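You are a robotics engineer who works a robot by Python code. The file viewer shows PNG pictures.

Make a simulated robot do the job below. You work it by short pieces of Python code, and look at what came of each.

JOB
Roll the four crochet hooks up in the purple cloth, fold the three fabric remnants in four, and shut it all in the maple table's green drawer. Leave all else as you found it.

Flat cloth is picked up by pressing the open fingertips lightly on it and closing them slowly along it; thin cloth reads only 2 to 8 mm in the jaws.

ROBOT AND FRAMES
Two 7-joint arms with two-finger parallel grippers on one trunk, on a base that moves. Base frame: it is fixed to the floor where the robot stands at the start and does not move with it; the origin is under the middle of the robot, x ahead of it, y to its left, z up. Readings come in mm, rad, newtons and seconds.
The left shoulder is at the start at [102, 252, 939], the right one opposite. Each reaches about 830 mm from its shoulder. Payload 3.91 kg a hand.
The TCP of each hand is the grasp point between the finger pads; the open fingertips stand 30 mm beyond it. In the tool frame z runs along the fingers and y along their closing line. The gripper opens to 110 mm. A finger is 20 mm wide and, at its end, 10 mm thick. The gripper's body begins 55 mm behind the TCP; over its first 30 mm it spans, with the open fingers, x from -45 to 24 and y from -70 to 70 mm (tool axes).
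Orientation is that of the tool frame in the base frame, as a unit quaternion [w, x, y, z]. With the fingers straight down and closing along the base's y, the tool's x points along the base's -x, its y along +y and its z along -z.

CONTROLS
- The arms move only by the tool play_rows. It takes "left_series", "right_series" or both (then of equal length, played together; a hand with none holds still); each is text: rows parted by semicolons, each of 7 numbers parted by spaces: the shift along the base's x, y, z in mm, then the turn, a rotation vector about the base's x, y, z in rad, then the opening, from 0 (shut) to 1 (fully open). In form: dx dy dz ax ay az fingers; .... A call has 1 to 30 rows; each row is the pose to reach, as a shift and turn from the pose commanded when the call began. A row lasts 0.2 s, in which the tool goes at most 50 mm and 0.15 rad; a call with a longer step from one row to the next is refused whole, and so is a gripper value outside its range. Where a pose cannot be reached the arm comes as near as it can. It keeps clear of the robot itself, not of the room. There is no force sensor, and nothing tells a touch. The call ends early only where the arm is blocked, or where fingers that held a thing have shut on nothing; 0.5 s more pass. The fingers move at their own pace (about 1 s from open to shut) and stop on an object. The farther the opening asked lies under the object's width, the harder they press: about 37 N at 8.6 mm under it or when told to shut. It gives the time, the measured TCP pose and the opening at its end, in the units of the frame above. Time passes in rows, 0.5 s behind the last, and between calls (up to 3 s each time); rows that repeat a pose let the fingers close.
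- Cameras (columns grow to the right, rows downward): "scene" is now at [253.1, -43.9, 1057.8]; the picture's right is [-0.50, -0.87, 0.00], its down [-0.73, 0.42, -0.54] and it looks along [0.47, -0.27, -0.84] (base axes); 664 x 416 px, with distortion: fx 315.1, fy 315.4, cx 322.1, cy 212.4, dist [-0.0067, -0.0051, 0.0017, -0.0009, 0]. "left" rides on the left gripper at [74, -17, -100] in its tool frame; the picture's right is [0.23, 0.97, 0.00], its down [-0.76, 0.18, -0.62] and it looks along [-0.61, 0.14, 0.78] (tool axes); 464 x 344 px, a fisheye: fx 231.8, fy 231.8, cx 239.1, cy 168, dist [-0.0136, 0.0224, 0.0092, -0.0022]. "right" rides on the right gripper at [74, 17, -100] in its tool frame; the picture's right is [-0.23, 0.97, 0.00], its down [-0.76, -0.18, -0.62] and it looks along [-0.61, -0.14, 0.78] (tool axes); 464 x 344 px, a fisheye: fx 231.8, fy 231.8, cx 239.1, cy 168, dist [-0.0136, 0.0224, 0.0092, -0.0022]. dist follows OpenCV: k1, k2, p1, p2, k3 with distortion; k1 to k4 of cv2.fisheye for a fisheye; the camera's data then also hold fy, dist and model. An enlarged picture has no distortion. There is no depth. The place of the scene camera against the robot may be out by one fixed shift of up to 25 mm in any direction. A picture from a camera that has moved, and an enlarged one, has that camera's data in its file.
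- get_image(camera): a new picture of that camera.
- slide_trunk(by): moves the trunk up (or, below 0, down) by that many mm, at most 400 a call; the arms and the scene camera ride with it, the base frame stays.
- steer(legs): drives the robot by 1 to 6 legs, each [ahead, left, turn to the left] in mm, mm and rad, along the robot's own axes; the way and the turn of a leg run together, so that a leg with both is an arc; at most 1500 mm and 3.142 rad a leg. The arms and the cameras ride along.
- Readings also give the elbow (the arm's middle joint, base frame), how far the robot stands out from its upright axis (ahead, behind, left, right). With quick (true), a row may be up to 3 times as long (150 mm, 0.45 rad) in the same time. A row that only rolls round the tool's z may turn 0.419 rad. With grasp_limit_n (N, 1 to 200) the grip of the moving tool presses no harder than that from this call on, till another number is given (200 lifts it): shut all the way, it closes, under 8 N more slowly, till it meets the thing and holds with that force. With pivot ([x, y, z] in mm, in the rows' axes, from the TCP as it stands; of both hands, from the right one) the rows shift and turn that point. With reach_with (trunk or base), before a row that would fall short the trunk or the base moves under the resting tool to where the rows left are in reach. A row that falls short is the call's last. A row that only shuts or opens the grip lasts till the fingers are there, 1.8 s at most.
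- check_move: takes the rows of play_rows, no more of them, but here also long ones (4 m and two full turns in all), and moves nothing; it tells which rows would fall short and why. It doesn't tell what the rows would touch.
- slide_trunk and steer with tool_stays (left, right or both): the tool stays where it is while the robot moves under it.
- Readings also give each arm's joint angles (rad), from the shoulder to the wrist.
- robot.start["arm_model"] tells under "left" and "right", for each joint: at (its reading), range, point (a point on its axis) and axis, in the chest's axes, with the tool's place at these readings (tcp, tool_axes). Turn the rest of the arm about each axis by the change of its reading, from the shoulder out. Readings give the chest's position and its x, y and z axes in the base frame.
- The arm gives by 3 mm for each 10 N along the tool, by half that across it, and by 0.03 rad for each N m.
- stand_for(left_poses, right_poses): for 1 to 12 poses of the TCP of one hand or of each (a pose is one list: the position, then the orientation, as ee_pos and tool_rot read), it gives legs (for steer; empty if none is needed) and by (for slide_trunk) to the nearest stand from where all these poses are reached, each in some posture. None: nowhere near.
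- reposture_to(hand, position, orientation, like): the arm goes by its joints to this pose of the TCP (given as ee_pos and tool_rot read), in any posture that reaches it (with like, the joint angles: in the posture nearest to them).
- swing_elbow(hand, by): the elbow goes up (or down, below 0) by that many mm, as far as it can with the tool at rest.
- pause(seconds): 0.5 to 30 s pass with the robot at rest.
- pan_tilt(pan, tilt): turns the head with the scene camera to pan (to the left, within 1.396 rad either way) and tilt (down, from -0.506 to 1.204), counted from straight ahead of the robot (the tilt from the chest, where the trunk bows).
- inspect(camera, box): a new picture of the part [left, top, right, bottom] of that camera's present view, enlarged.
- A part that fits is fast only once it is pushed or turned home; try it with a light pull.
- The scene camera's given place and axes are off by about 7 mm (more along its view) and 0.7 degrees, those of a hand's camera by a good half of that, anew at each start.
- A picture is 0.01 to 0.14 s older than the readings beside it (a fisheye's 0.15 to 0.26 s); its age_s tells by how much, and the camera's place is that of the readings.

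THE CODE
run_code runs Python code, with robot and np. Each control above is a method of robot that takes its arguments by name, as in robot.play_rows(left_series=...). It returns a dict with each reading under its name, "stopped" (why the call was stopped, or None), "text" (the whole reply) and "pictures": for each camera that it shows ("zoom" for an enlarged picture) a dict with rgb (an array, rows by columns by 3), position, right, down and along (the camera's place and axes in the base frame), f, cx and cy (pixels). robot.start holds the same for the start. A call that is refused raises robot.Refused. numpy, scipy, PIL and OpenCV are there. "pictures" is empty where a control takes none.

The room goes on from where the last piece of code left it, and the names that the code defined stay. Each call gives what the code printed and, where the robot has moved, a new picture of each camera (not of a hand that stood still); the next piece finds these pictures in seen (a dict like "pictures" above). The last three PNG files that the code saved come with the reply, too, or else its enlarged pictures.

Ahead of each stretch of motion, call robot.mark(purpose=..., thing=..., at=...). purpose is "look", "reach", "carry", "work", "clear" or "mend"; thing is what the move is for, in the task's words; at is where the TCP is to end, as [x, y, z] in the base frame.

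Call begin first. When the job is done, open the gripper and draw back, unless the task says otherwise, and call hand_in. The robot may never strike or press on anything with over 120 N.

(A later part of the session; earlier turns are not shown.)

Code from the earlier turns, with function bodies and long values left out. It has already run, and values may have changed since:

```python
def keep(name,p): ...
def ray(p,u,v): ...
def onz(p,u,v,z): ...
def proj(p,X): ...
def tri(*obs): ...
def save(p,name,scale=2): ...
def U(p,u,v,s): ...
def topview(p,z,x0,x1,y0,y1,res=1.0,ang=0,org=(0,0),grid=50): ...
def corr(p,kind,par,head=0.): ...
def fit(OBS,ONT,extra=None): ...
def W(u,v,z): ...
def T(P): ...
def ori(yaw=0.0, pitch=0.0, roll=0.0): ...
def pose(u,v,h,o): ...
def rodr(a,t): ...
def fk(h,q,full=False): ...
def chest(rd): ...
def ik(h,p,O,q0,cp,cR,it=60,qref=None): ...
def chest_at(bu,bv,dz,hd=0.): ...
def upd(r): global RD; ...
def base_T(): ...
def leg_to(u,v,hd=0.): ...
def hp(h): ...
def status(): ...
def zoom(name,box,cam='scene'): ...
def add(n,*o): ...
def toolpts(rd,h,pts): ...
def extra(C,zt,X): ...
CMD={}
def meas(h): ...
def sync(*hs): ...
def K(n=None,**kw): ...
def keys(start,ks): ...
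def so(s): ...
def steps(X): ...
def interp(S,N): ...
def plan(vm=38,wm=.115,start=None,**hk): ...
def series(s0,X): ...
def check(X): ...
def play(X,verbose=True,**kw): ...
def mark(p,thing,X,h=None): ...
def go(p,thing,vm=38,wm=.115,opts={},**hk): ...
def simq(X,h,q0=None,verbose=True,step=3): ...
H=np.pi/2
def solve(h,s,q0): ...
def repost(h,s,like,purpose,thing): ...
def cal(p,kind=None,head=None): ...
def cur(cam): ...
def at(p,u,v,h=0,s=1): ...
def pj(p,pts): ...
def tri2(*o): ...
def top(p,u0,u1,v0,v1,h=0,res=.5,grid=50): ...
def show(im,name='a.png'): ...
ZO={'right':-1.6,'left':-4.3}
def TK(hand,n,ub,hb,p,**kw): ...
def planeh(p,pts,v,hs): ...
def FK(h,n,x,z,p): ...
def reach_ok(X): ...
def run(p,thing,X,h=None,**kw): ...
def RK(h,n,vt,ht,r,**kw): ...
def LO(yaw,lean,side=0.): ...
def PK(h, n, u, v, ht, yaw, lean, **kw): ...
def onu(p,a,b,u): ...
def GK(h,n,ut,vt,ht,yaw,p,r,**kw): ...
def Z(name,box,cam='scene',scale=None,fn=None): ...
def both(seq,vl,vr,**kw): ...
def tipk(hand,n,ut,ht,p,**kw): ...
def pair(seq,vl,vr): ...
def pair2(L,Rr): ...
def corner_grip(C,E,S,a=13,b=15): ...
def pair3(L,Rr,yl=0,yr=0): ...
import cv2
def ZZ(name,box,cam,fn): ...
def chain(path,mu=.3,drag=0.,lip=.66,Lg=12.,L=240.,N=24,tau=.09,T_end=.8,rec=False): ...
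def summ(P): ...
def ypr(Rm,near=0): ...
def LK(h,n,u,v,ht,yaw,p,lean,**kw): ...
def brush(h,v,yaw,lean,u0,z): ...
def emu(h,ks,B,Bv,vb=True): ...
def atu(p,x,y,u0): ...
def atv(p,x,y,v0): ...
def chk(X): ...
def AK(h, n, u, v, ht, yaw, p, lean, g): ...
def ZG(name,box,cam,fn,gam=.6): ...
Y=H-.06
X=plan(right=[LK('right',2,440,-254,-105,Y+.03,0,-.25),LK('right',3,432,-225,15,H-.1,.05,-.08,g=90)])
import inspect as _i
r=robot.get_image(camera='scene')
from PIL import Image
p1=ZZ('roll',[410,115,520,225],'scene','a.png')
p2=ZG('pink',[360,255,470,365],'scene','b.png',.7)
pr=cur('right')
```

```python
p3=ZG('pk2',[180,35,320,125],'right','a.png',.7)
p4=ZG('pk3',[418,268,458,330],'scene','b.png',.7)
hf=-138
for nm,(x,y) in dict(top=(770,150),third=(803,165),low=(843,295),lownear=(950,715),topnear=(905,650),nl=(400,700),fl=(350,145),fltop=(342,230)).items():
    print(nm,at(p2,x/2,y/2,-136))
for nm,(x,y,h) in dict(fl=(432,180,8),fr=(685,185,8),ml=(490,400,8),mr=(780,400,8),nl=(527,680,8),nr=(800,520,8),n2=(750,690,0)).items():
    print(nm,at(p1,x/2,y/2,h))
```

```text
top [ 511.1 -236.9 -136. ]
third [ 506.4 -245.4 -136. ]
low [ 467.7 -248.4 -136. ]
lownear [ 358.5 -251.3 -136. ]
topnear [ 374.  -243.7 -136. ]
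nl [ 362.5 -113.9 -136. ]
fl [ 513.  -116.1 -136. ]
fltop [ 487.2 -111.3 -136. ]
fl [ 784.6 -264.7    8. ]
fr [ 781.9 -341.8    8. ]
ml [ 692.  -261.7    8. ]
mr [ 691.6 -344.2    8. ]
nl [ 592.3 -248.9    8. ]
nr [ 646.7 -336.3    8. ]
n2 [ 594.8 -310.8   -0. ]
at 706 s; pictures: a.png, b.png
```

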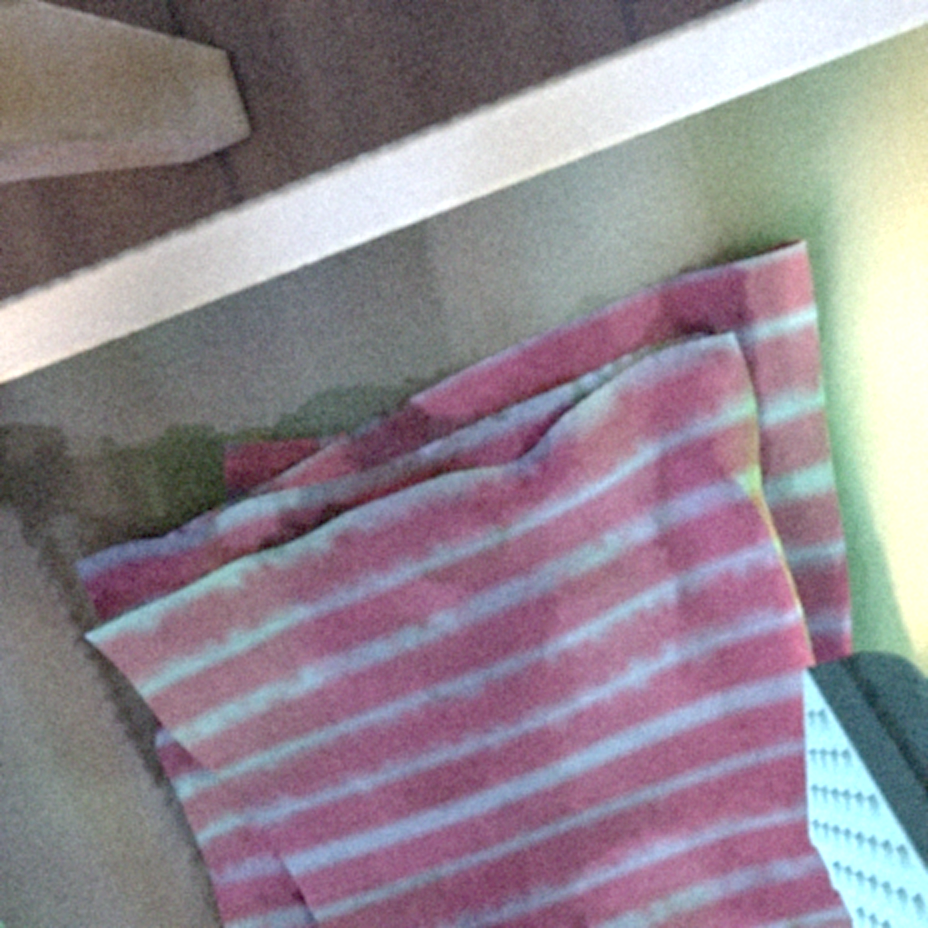

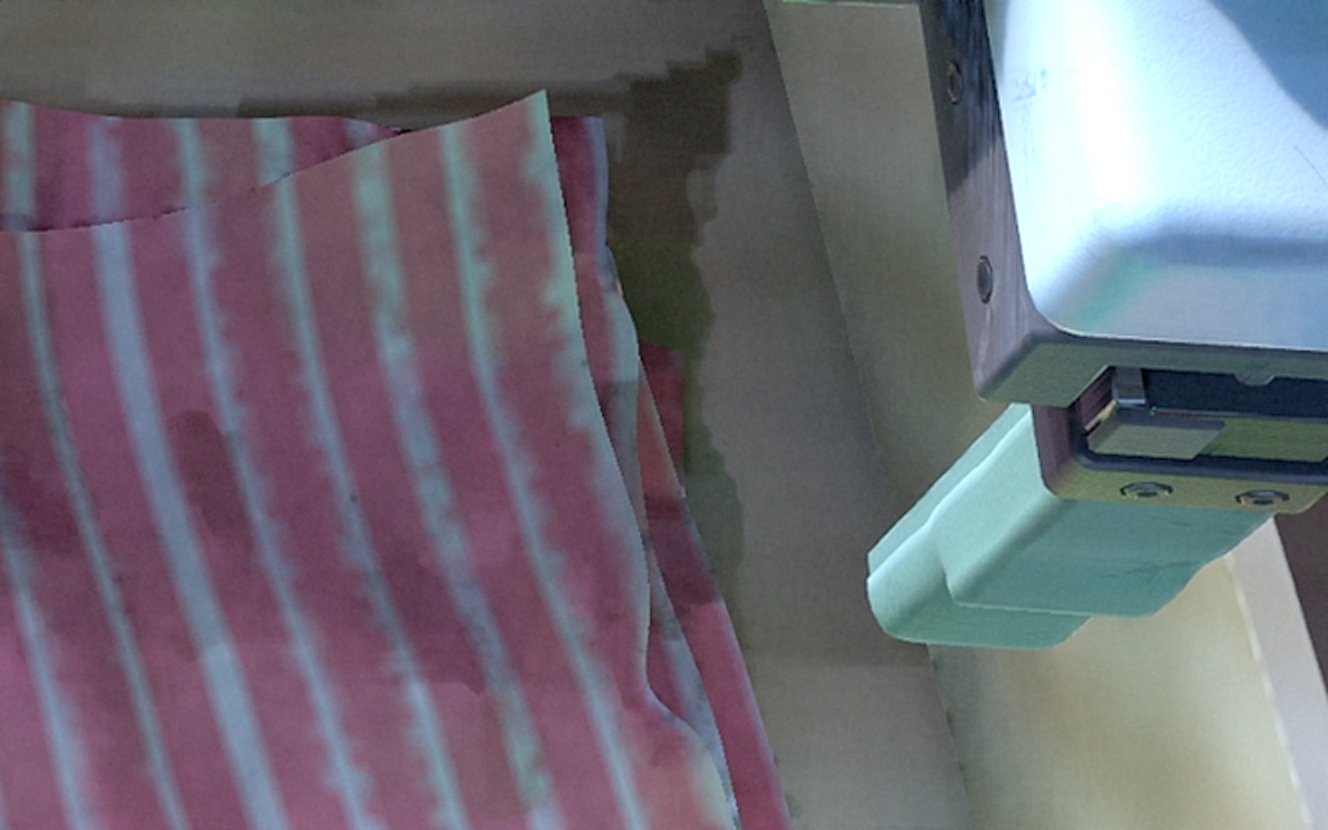

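```python
X=plan(right=[LK('right',3,428,-251,-85,H-.06,-.02,-.22,g=70),LK('right',2,427,-253.5,-128,H-.06,-.05,-.25,g=68)])
print(X['right'].round(2))
run('mend','pink fabric remnant',X,'right')
p3=ZG('pk2',[130,70,290,190],'right','a.png',.7)
p4=ZG('pk3',[390,255,490,365],'scene','b.png',.7)
```

```text
[[ 430.51 -222.6    43.27    1.47    0.05   -0.08   90.  ]
 [ 429.6  -232.92    4.87    1.49    0.02   -0.14   80.71]
 [ 428.92 -240.65  -28.77    1.51   -0.     -0.19   73.68]
 [ 428.59 -244.45  -57.33    1.52   -0.02   -0.22   70.  ]
 [ 428.49 -245.61  -81.21    1.52   -0.04   -0.24   68.59]
 [ 428.45 -246.08 -100.57    1.52   -0.05   -0.25   68.  ]]
right n 5 cmd [ 428.5 -246.1 -100.6] err [-1.1 -0.2 -0.9] [ 0.004 -0.001  0.002] w 69.6 q [ 1.1   0.65 -1.21  1.65  0.7  -1.59 -0.56]
at 707 s; pictures: scene, right, a.png, b.png
```

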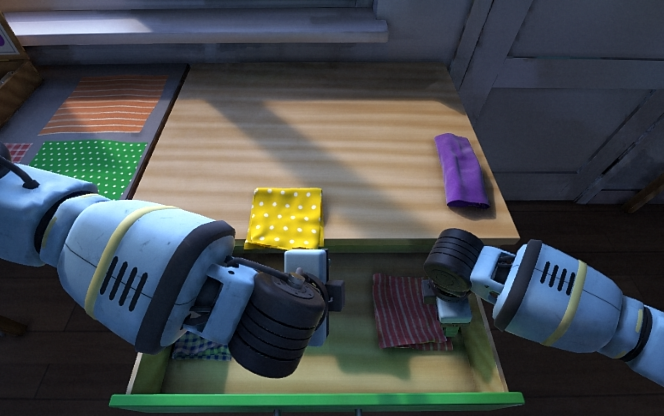

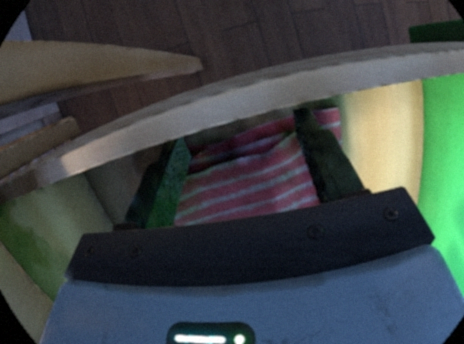

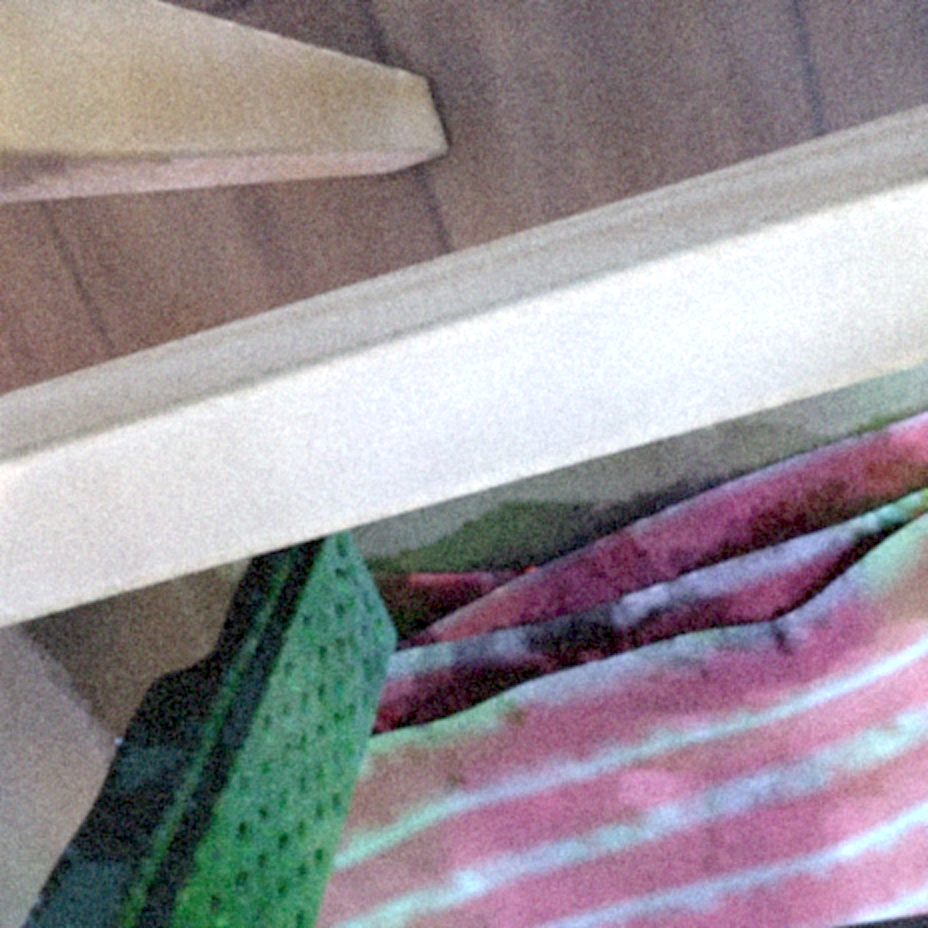

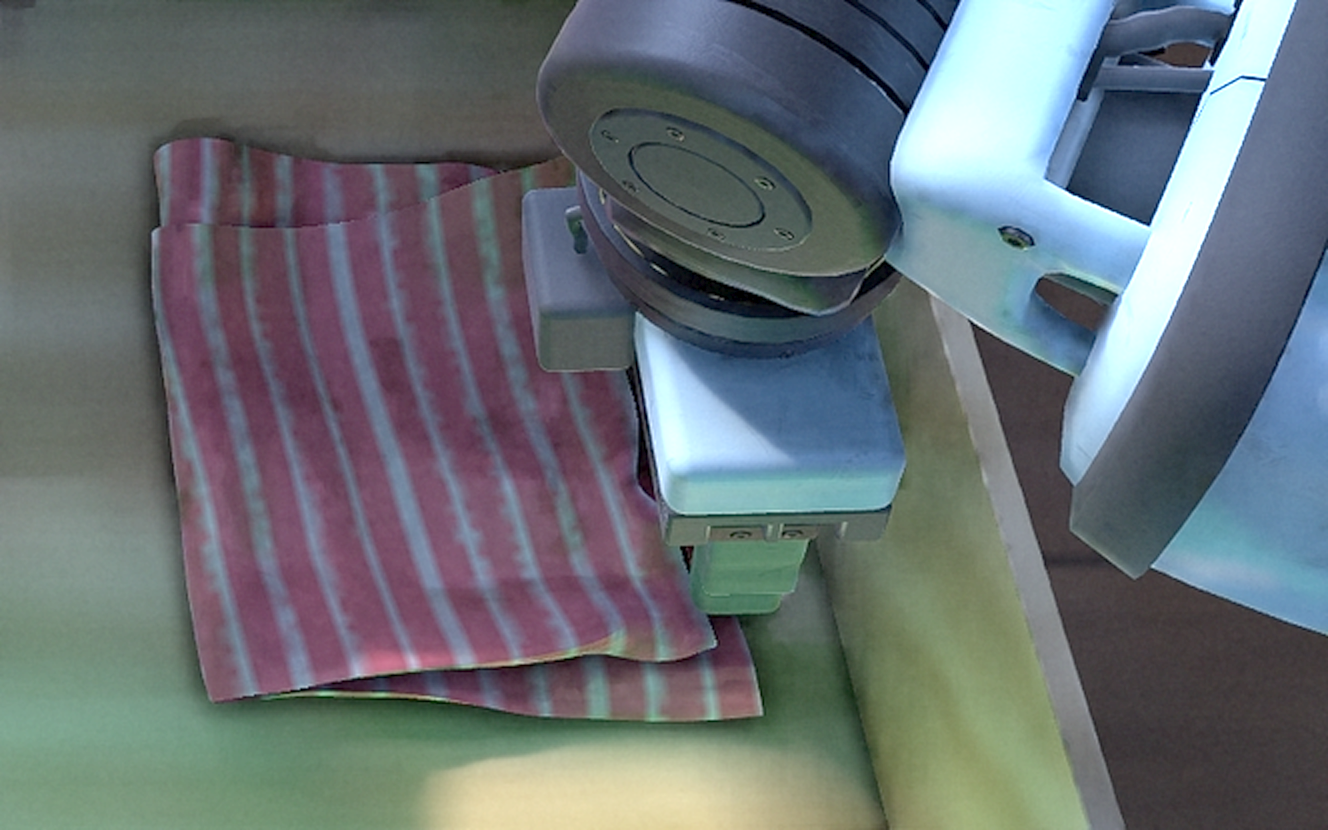

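```python
print(ZO)
for nm,(x,y,h) in dict(tipR=(345,533,-128),tipL=(395,637,-133),low1=(410,577,-139),low2=(530,570,-139),lowc=(372,578,-139),s2a=(410,640,-136),s2b=(530,572,-136),s3=(400,650,-133),s3b=(520,625,-133)).items():
    print(nm,at(p3,x/2,y/2,h))
m=meas('right');Rm=ori(*m[3:6]).as_matrix()
for sx in (-10,10):
    for sy in (-1,1):
        print(sx,sy,(m[:3]+Rm@np.array([sx,sy*m[6]/2,30])).round(1))
```

```text
{'right': -1.6, 'left': -4.3}
tipR [ 459.5 -262.4 -128. ]
tipL [ 460.3 -247.  -133. ]
low1 [ 457.5 -252.4 -139. ]
low2 [ 442.2 -249.  -139. ]
lowc [ 462.3 -253.6 -139. ]
s2a [ 459.7 -245.1 -136. ]
s2b [ 441.7 -249.6 -136. ]
s3 [ 460.4 -245.1 -133. ]
s3b [ 444.5 -244.1 -133. ]
-10 -1 [ 461.1 -245.8 -134.3]
-10 1 [ 391.6 -242.  -131.7]
10 -1 [ 460.2 -265.2 -129.4]
10 1 [ 390.7 -261.4 -126.8]
at 707 s; pictures: none, as the robot has not moved
```

```python
X=plan(right=[LK('right',2,424,-255.5,-135.5,H-.06,-.05,-.25,g=68)])
run('mend','pink fabric remnant',X,'right')
p3=ZG('pk2',[130,70,290,190],'right','a.png',.7)
m=meas('right');Rm=ori(*m[3:6]).as_matrix()
for sx in (-10,10):
    for sy in (-1,1):
        print(sx,sy,(m[:3]+Rm@np.array([sx,sy*m[6]/2,30])).round(1))
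```

```text
right n 2 cmd [ 425.5 -248.1 -108.1] err [0.1 0.5 2.2] [0.001 0.007 0.003] w 66.8 q [ 1.11  0.65 -1.24  1.65  0.7  -1.57 -0.55]
-10 -1 [ 458.1 -247.1 -138.4]
-10 1 [ 391.4 -243.4 -136.5]
10 -1 [ 457.2 -266.4 -133.5]
10 1 [ 390.5 -262.7 -131.5]
at 708 s; pictures: scene, right, a.png
```

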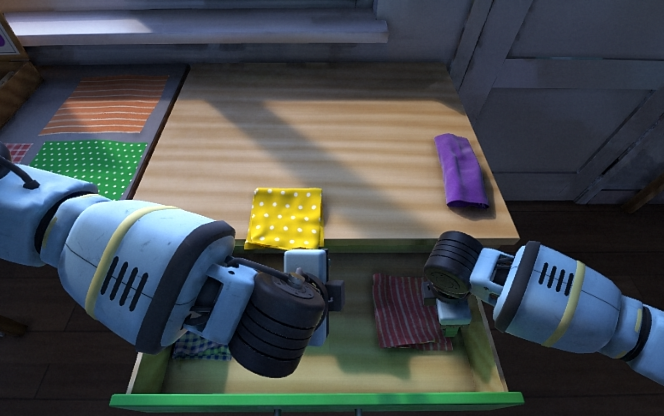

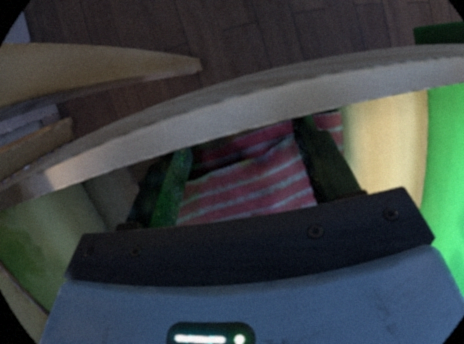

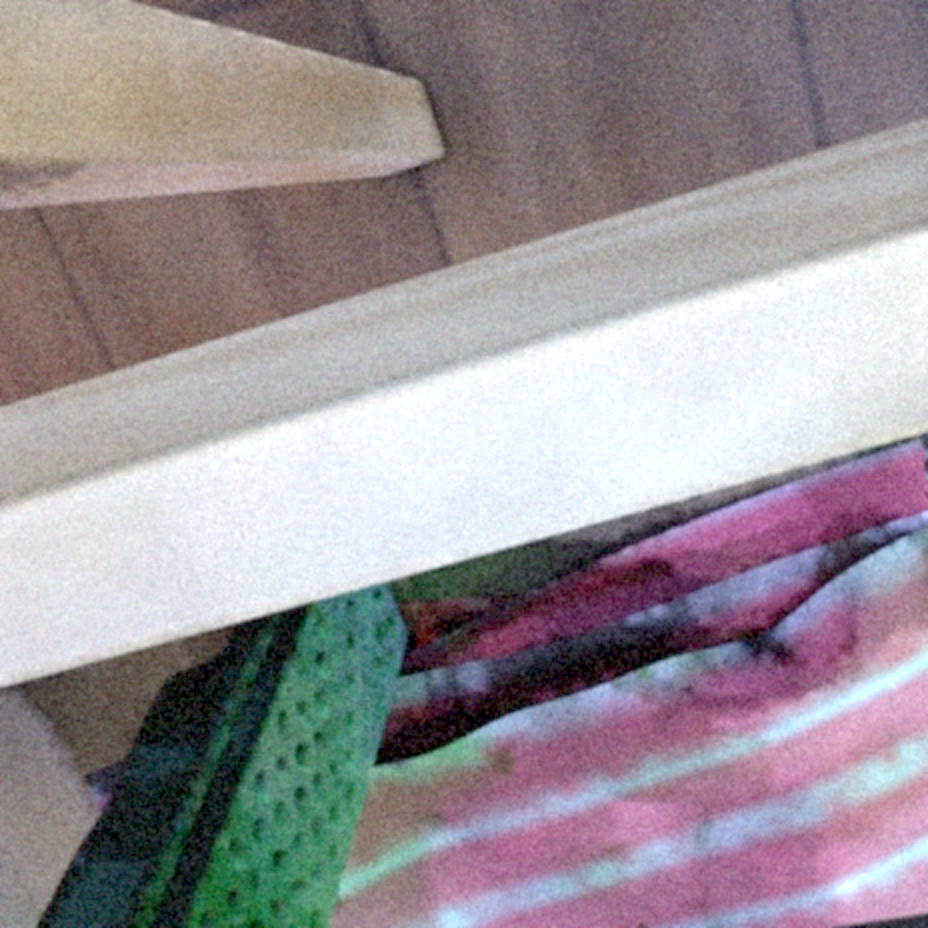

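```python
X=plan(right=[LK('right',6,440,-256,-135.3,H-.06,-.034,-.25,g=101),K(1)])
run('mend','pink fabric remnant',X,'right')
p3=ZG('pk2',[110,70,290,200],'right','a.png',.7)
m=meas('right');Rm=ori(*m[3:6]).as_matrix()
for sx in (-10,10):
    for sy in (-1,1):
        print(sx,sy,(m[:3]+Rm@np.array([sx,sy*m[6]/2,30])).round(1))
```

```text
right n 7 cmd [ 441.  -248.6 -107.8] err [-1.  -0.1  1.9] [ 0.001  0.002 -0.002] w 99.6 q [ 1.13  0.64 -1.23  1.61  0.7  -1.56 -0.57]
-10 -1 [ 489.3 -249.3 -138.3]
-10 1 [ 389.8 -243.6 -136.6]
10 -1 [ 488.2 -268.6 -133.3]
10 1 [ 388.8 -262.9 -131.6]
at 710 s; pictures: scene, right, a.png
```

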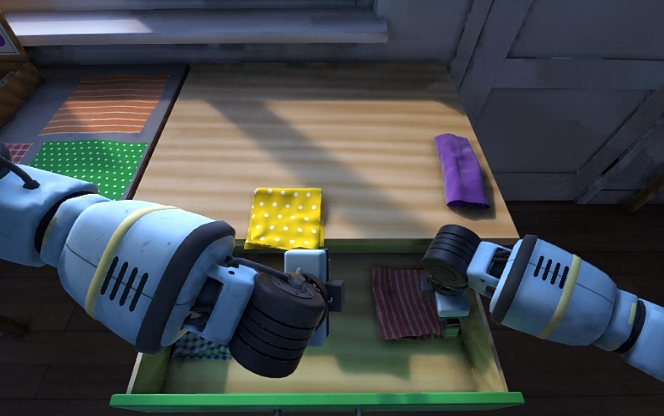

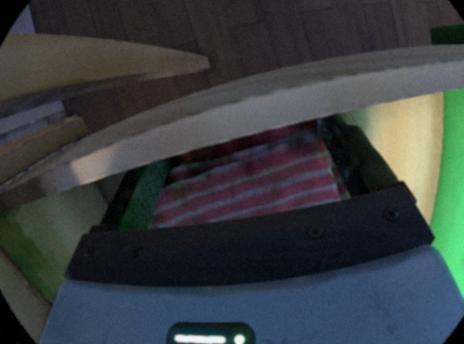

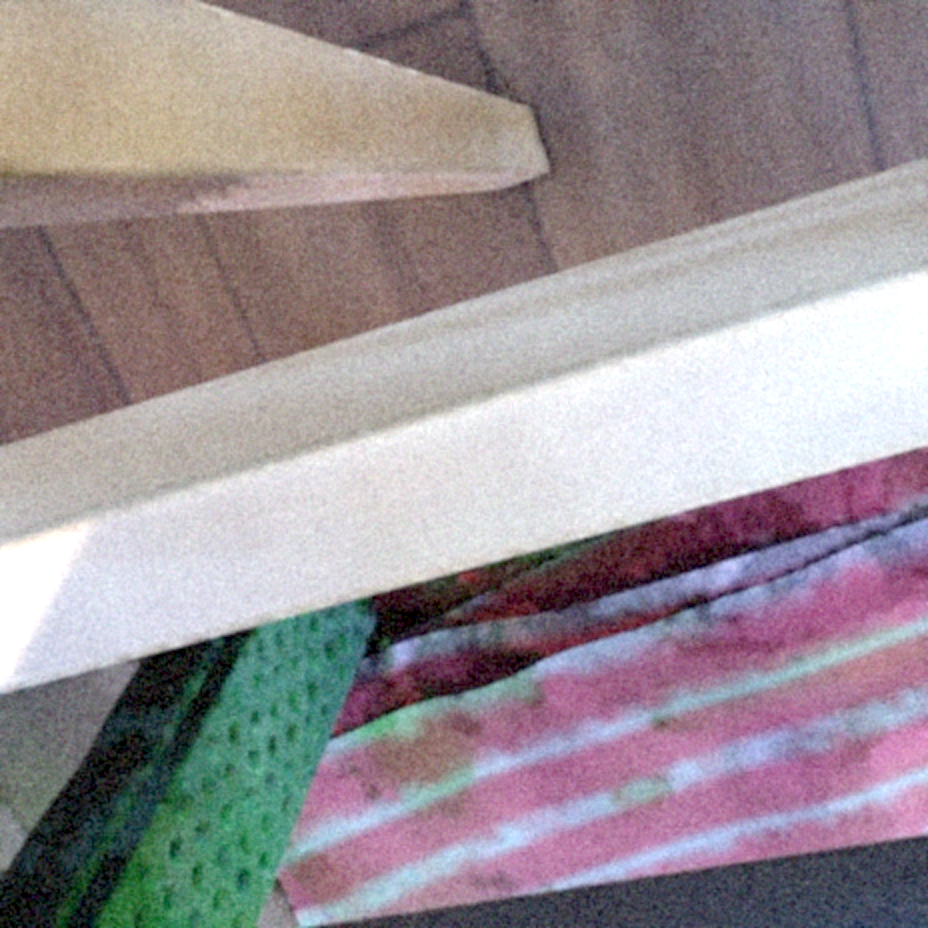

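```python
X=plan(right=[LK('right',1,438,-255,-124,H-.06,-.02,-.25,g=101),K(2,u=430,v=-242,h=-35,yaw=H-.1,pitch=0,roll=-.2),K(3,u=440,v=-235,h=60,yaw=H-.35,pitch=.05,roll=-.05,g=104)])
run('clear','pink fabric remnant',X,'right')
p2=ZG('pink',[360,250,470,360],'scene','b.png',.7)
p3=ZG('pk2',[150,20,320,180],'right','a.png',.7)
```

```text
right n 6 cmd [ 440. -235.   60.] err [-1.6 -0.3  0.2] [ 0.003 -0.     0.001] w 102.8 q [ 1.17  0.8  -0.94  2.06  0.95 -1.77 -0.22]
at 711 s; pictures: scene, right, b.png, a.png
```

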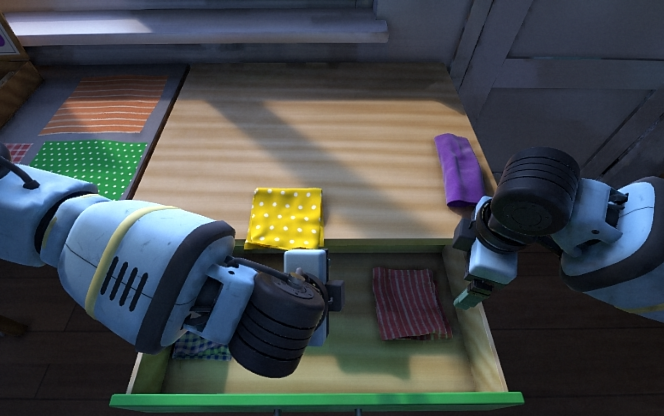

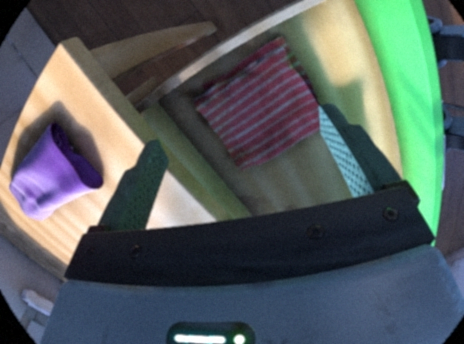

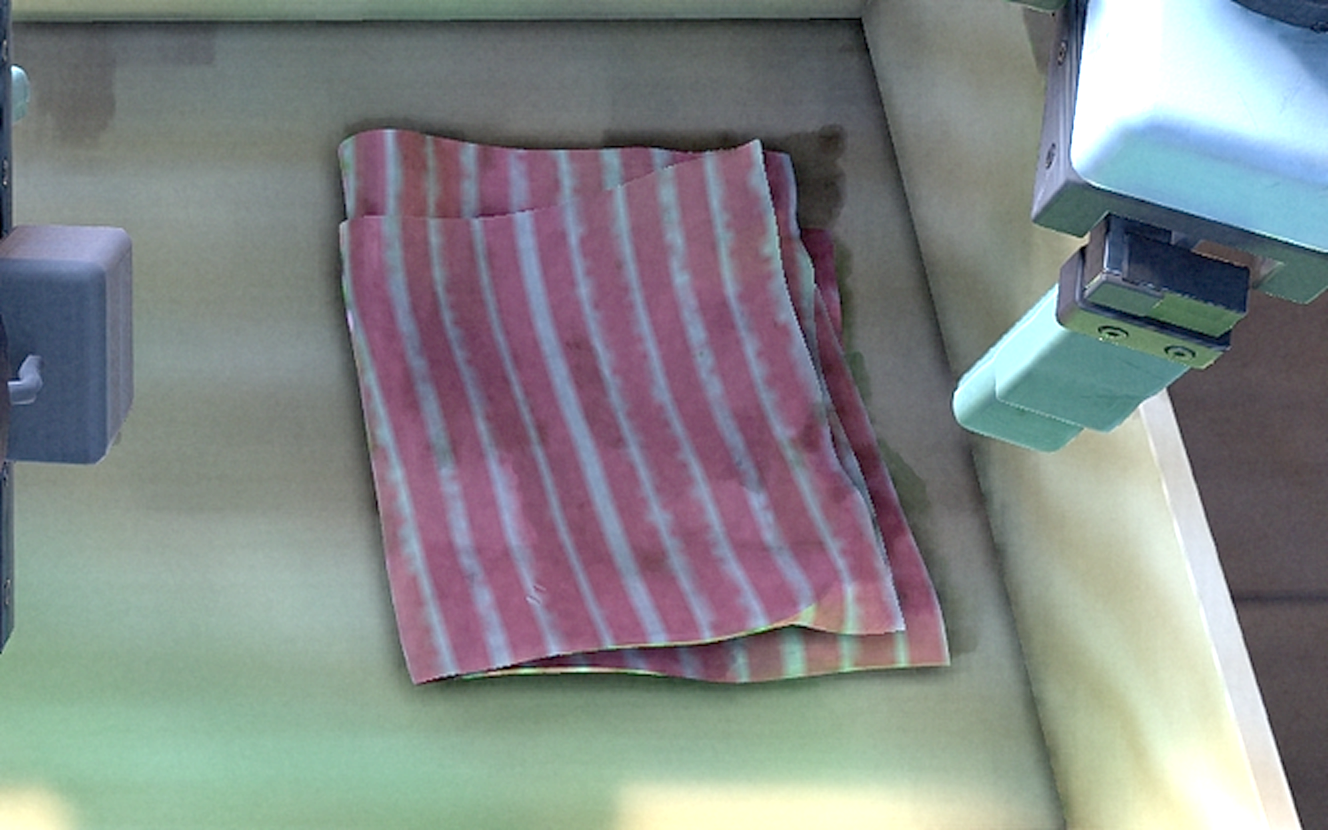

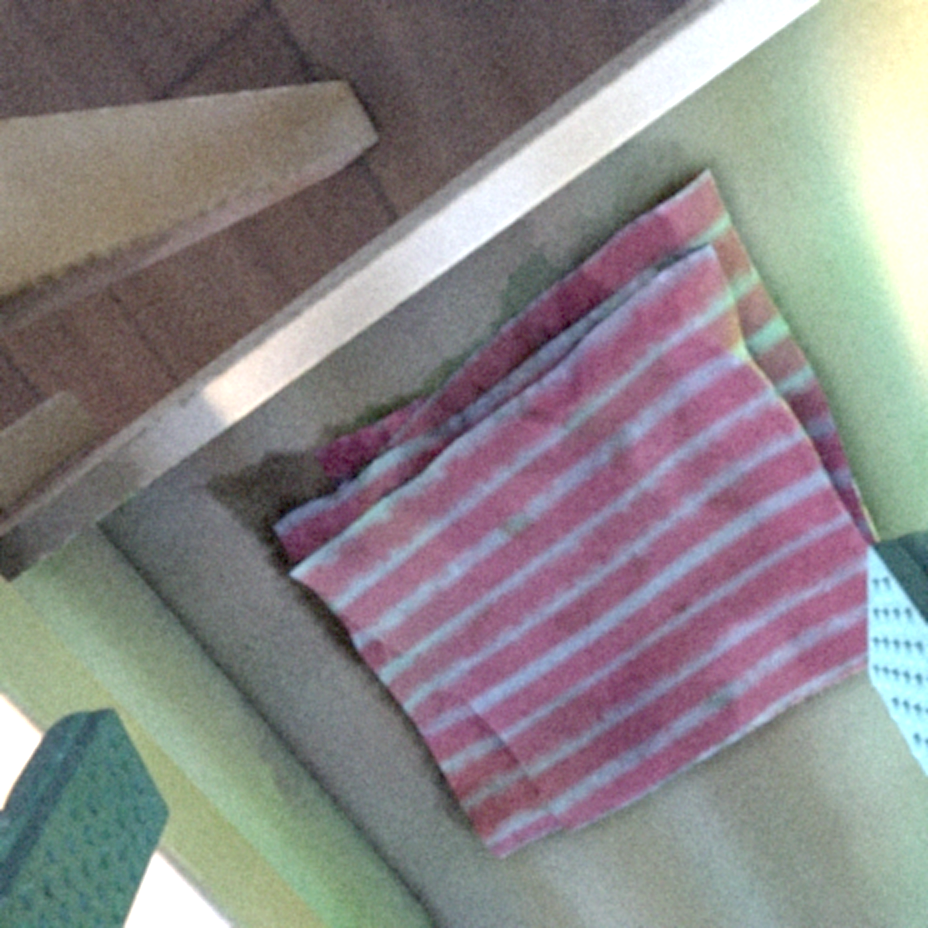

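```python
for nm,(x,y) in dict(top=(758,142),third=(790,155),low=(833,230),lownear=(948,663),topnear=(903,630),nl=(415,683),fl=(342,145),fltop=(342,222)).items():
    print(nm,at(p2,x/2,y/2,-136))
for nm,(x,y,h) in dict(top=(292,572,-131),third=(275,527,-134),low=(320,452,-139),lownear=(708,172,-138),topnear=(712,245,-133),fl=(497,855,-135)).items():
    print('r',nm,at(p3,x/2,y/2,h))
p5=ZG('rl',[0,110,120,230],'right','a.png',.7)
```

```text
top [ 525.6 -236.3 -136. ]
third [ 521.4 -244.8 -136. ]
low [ 498.2 -252.3 -136. ]
lownear [ 380.  -256.2 -136. ]
topnear [ 388.2 -246.6 -136. ]
nl [ 375.5 -119.2 -136. ]
fl [ 525.  -114.8 -136. ]
fltop [ 501.  -112.5 -136. ]
r top [ 525.9 -230.5 -131. ]
r third [ 522.6 -243.1 -134. ]
r low [ 499.5 -252.  -139. ]
r lownear [ 379.2 -252.7 -138. ]
r topnear [ 385.2 -239.4 -133. ]
r fl [ 533.9 -107.7 -135. ]
at 711 s; pictures: a.png
```

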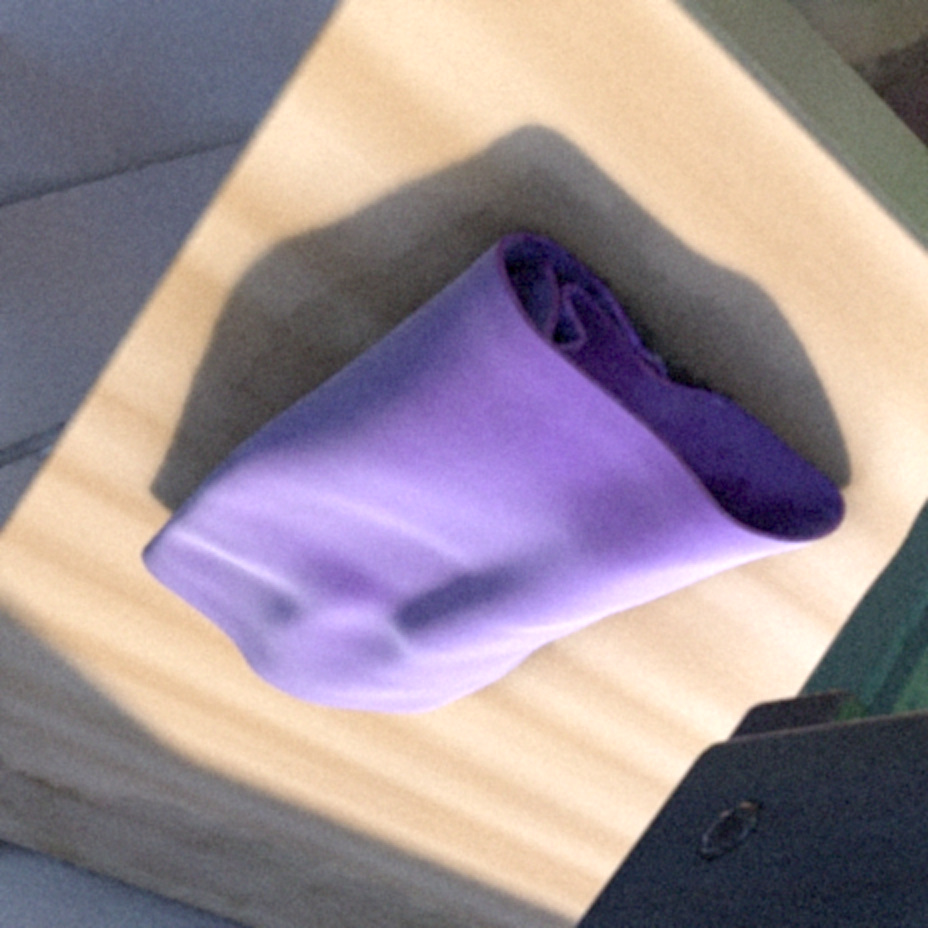

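```python
print(CMD)
print([ (j['range']) for j in robot.start['arm_model']['left']['joints']] if 'joints' in robot.start['arm_model']['left'] else robot.start['arm_model']['left'].keys())
X=plan(right=[K(4,u=540,v=-268,h=100,yaw=.7,pitch=.05,roll=0,g=106),K(6,u=672,v=-297,h=88,yaw=0.0,pitch=0.0,roll=0,g=106)],
       left=[K(4,u=425,v=90,h=56,yaw=-H-.06,pitch=.7,roll=-.1,g=60),K(6,u=440,v=205,h=50,yaw=-H,pitch=.85,roll=0,g=76)])
chk(X)
```

```text
{'left': array([413.398,  -0.04 ,  54.967,  -1.706,   0.586,  -0.241,  44.   ]), 'right': array([ 440.   , -235.   ,   60.   ,    1.221,    0.05 ,   -0.05 ,
        104.   ])}
dict_keys(['at', 'range', 'point', 'axis', 'slides', 'tcp', 'tool_axes'])
10 ok
at 711 s; pictures: scene
```

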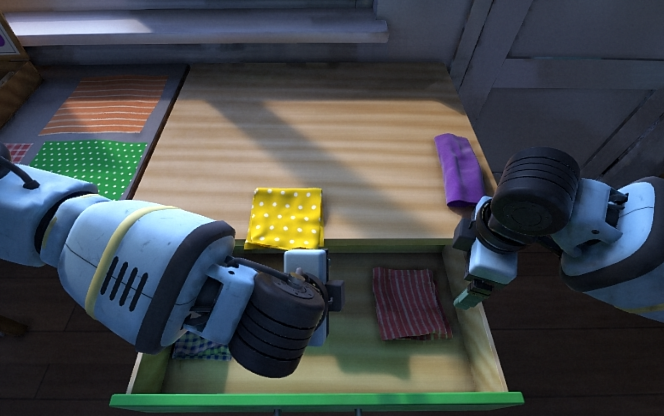

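```python
Xf=plan(right=[K(4,u=540,v=-268,h=100,yaw=.7,pitch=.05,roll=0,g=106),K(6,u=672,v=-297,h=88,yaw=0.0,pitch=0.0,roll=0,g=106),K(2,u=686,h=31),K(3,h=125),K(u=500,v=-150,h=125),K(u=385,v=-70,h=80),K(u=382,v=-40,h=-10,roll=.1),GK('right',None,382,10,-84,0,0,.3),GK('right',None,382,-60,-124,0,0,.7),K(2,dv=-40,h=-40),K(h=60,roll=.3)],
        left=[K(4,u=425,v=90,h=56,yaw=-H-.06,pitch=.7,roll=-.1,g=60),K(6,u=440,v=205,h=50,yaw=-H,pitch=.85,roll=0,g=76)])
chk(Xf)
run('reach','purple cloth roll with the hooks',X,'right')
p1=ZZ('roll',[405,115,525,235],'scene','a.png')
p5=ZG('rl',[120,20,340,240],'right','b.png',.8)
```

```text
43 ok
right n 10 cmd [ 672. -297.   88.] err [-1.1 -0.1 -0.2] [-0.001 -0.001  0.006] w 105.6 q [ 1.59  0.38 -0.78  0.86  0.85 -1.68  0.25]
left n 10 cmd [440. 205.  50.] err [-0.  -0.2 -0.9] [ 0.002 -0.004 -0.003] w 75.6 q [ 1.83  0.81 -2.17  2.31  0.01 -1.39  0.4 ]
at 714 s; pictures: scene, right, left, a.png, b.png
```

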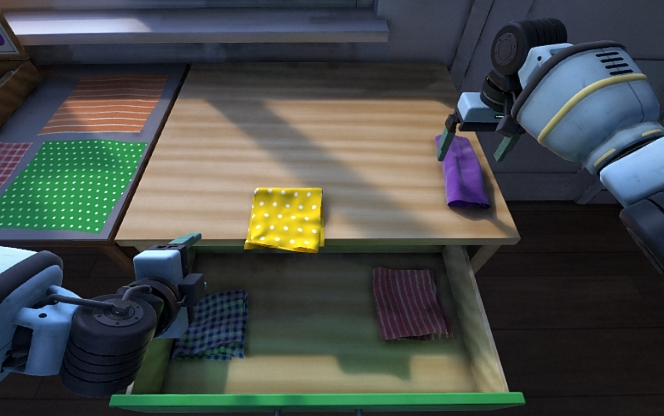

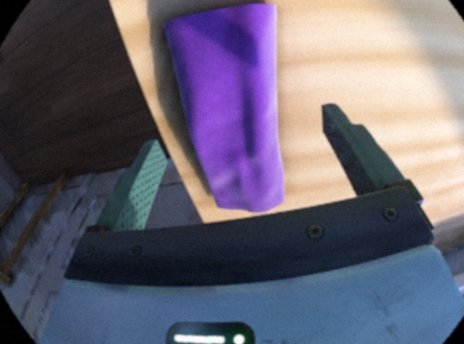

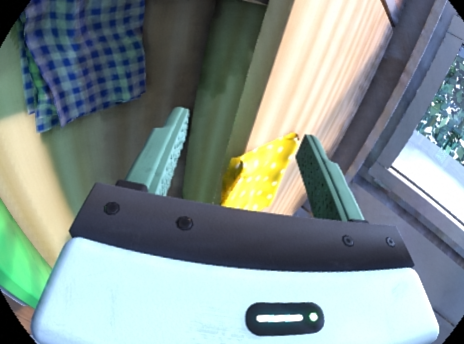

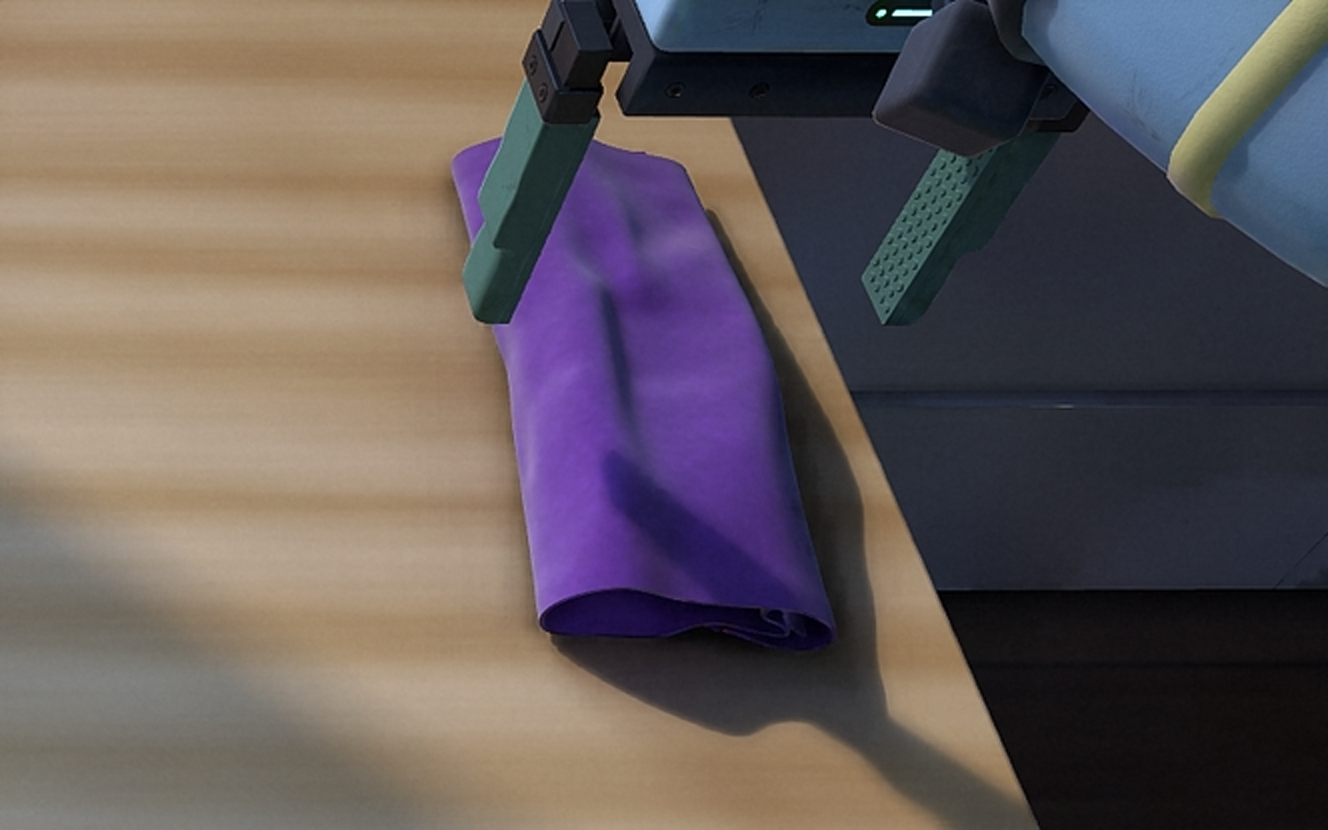

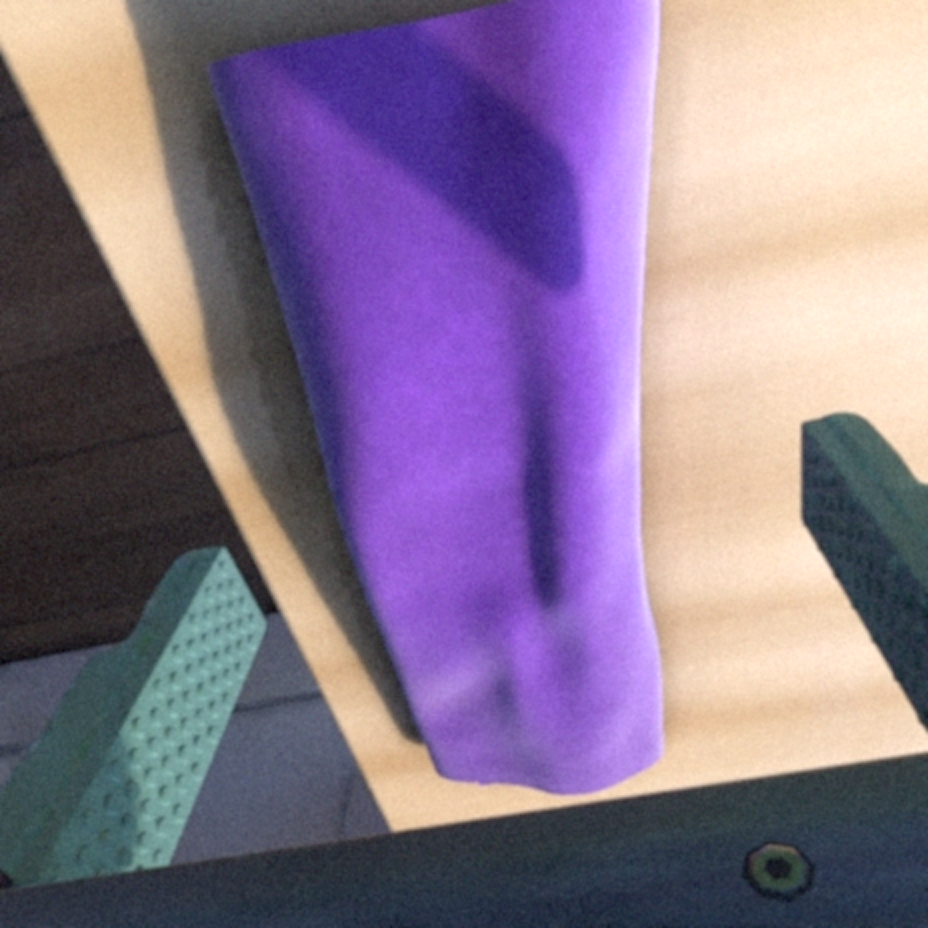

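```python
for nm,(x,y) in dict(nr=(210,65),r1=(290,330),r2=(350,545),r3=(415,715),fr=(440,775),nl=(660,10),l1=(642,300),l2=(642,550),l3=(660,650),fl=(660,760),fm=(560,792)).items():
    print(nm,at(p5,x/2,y/2,15), at(p5,x/2,y/2,25))
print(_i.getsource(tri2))
print(tri2(p5,(210/2,65/2),p1,(835/2,632/2)))
print(tri2(p5,(440/2,775/2),p1,(683/2,165/2)))
print(tri2(p5,(548/2,600/2),p1,(603/2,288/2)))
```

```text
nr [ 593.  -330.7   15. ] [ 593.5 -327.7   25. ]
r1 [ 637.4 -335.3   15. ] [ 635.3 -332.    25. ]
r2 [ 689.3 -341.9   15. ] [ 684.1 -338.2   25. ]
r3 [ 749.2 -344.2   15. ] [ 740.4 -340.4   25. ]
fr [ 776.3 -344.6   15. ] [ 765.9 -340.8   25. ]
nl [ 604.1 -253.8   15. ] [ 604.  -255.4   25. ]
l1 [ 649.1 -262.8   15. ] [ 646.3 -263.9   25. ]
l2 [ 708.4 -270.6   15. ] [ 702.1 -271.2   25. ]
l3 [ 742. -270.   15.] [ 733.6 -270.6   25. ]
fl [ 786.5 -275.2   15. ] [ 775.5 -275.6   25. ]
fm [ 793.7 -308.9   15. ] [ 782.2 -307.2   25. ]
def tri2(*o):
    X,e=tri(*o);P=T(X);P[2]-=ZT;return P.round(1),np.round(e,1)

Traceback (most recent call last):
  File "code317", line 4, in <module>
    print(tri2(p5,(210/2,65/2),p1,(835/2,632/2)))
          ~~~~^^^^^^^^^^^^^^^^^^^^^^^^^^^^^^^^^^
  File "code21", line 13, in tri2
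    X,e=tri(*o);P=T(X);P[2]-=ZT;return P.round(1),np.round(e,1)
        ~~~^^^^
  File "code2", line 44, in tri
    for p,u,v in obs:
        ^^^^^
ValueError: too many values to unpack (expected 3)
at 714 s; pictures: none, as the robot has not moved
```

```python
X=plan(right=[K(2,u=686,v=-304,h=48,yaw=-.07,g=100),K(2,u=687,h=30.8,g=94),K(4,v=-306,g=50)])
run('reach','purple cloth roll with the hooks',X,'right')
p1=ZZ('roll',[405,115,525,235],'scene','a.png')
p5=ZG('rl',[100,0,360,260],'right','b.png',.8)
```

```text
right n 8 cmd [ 687.  -306.    30.8] err [-0.5 -0.4 -0.3] [-0.    -0.001  0.004] w 50.0 q [ 1.63  0.26 -0.78  0.47  0.8  -1.47  0.16]
at 717 s; pictures: scene, right, a.png, b.png
```

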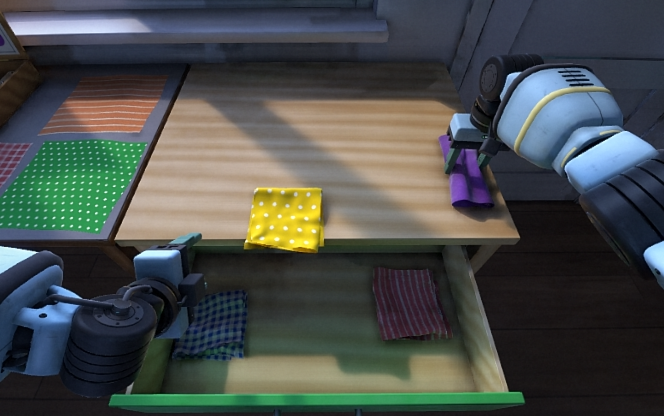

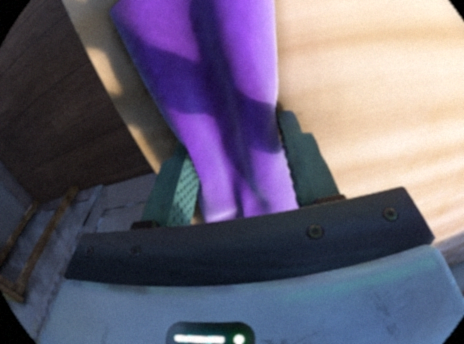

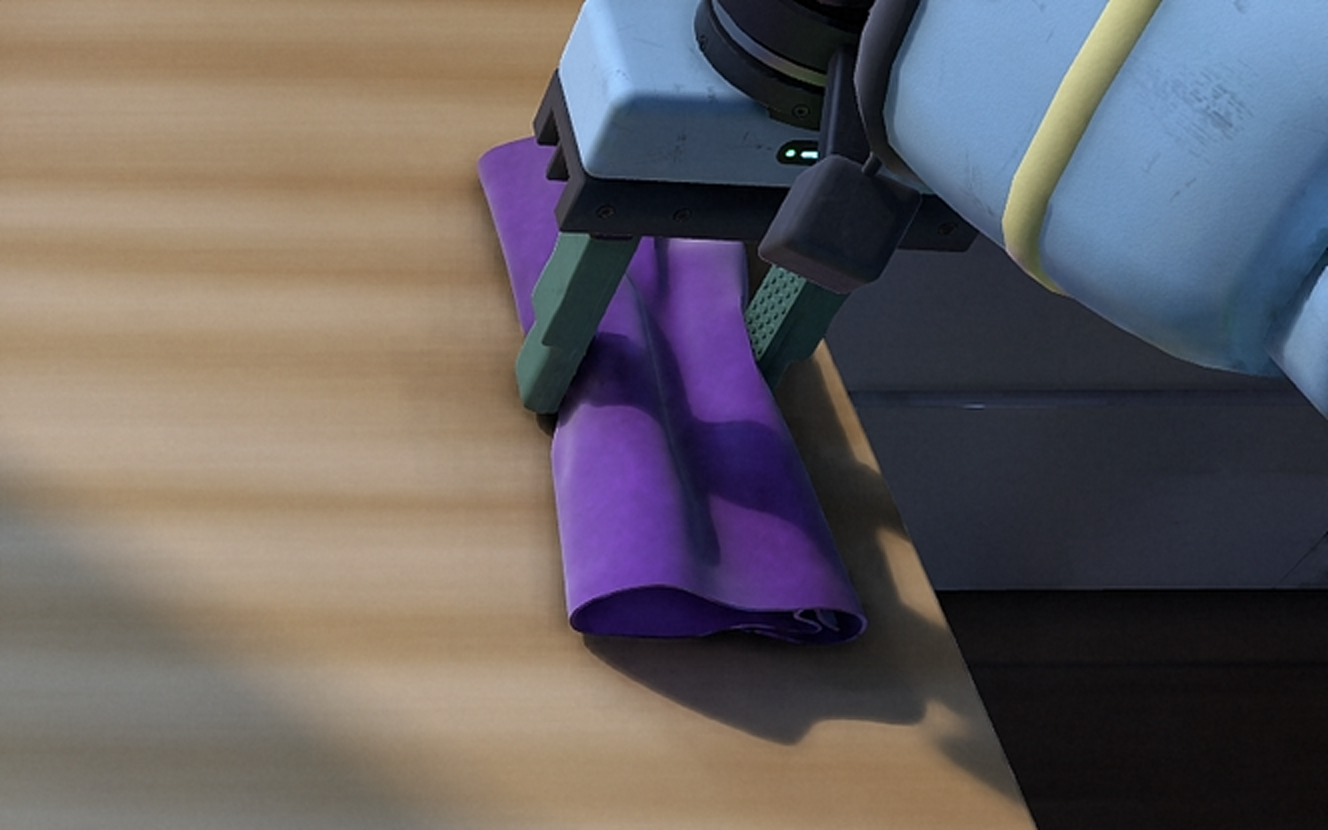

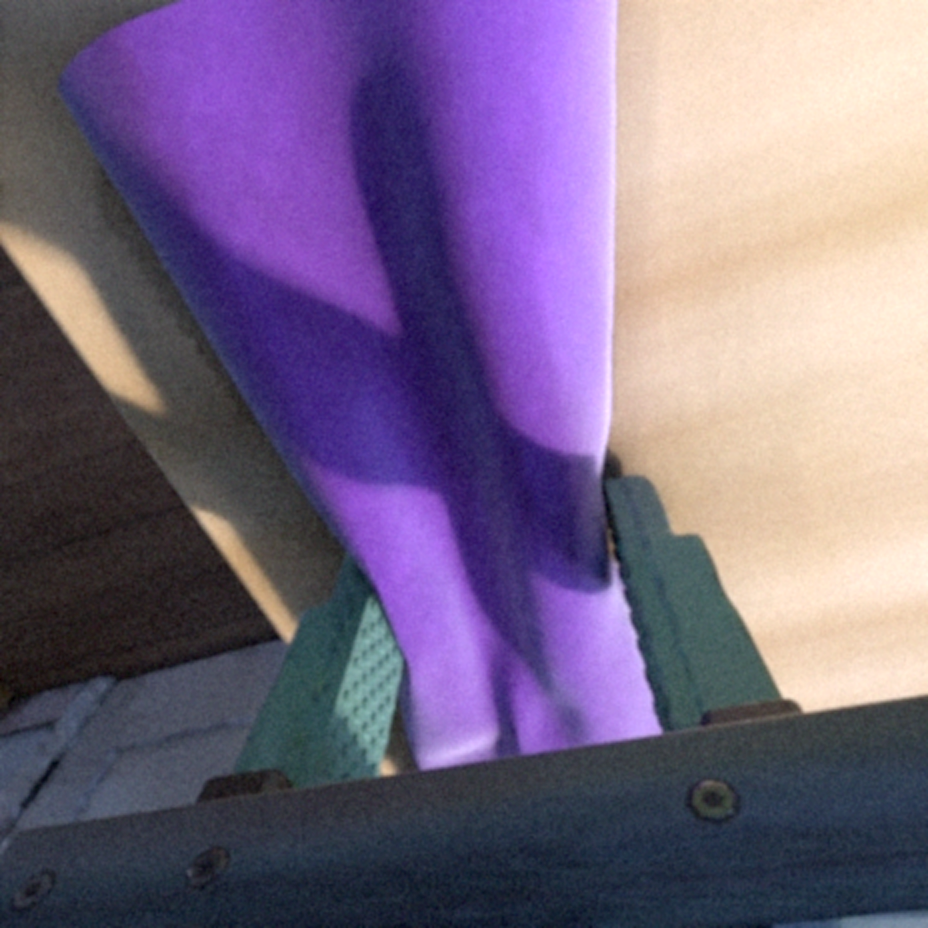

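```python
X=plan(right=[K(2,h=29.8,g=30),K(1,g=0),K(3)])
run('reach','purple cloth roll with the hooks',X,'right',grasp_limit_n=18)
p1=ZZ('roll',[405,115,525,235],'scene','a.png')
p5=ZG('rl',[100,0,360,260],'right','b.png',.8)
```

```text
right n 6 cmd [ 687.  -306.    29.8] err [-0.4  0.1  2.2] [ 0.002 -0.002  0.002] w 17.2 q [ 1.64  0.25 -0.78  0.47  0.8  -1.47  0.15]
at 722 s; pictures: scene, right, a.png, b.png
```

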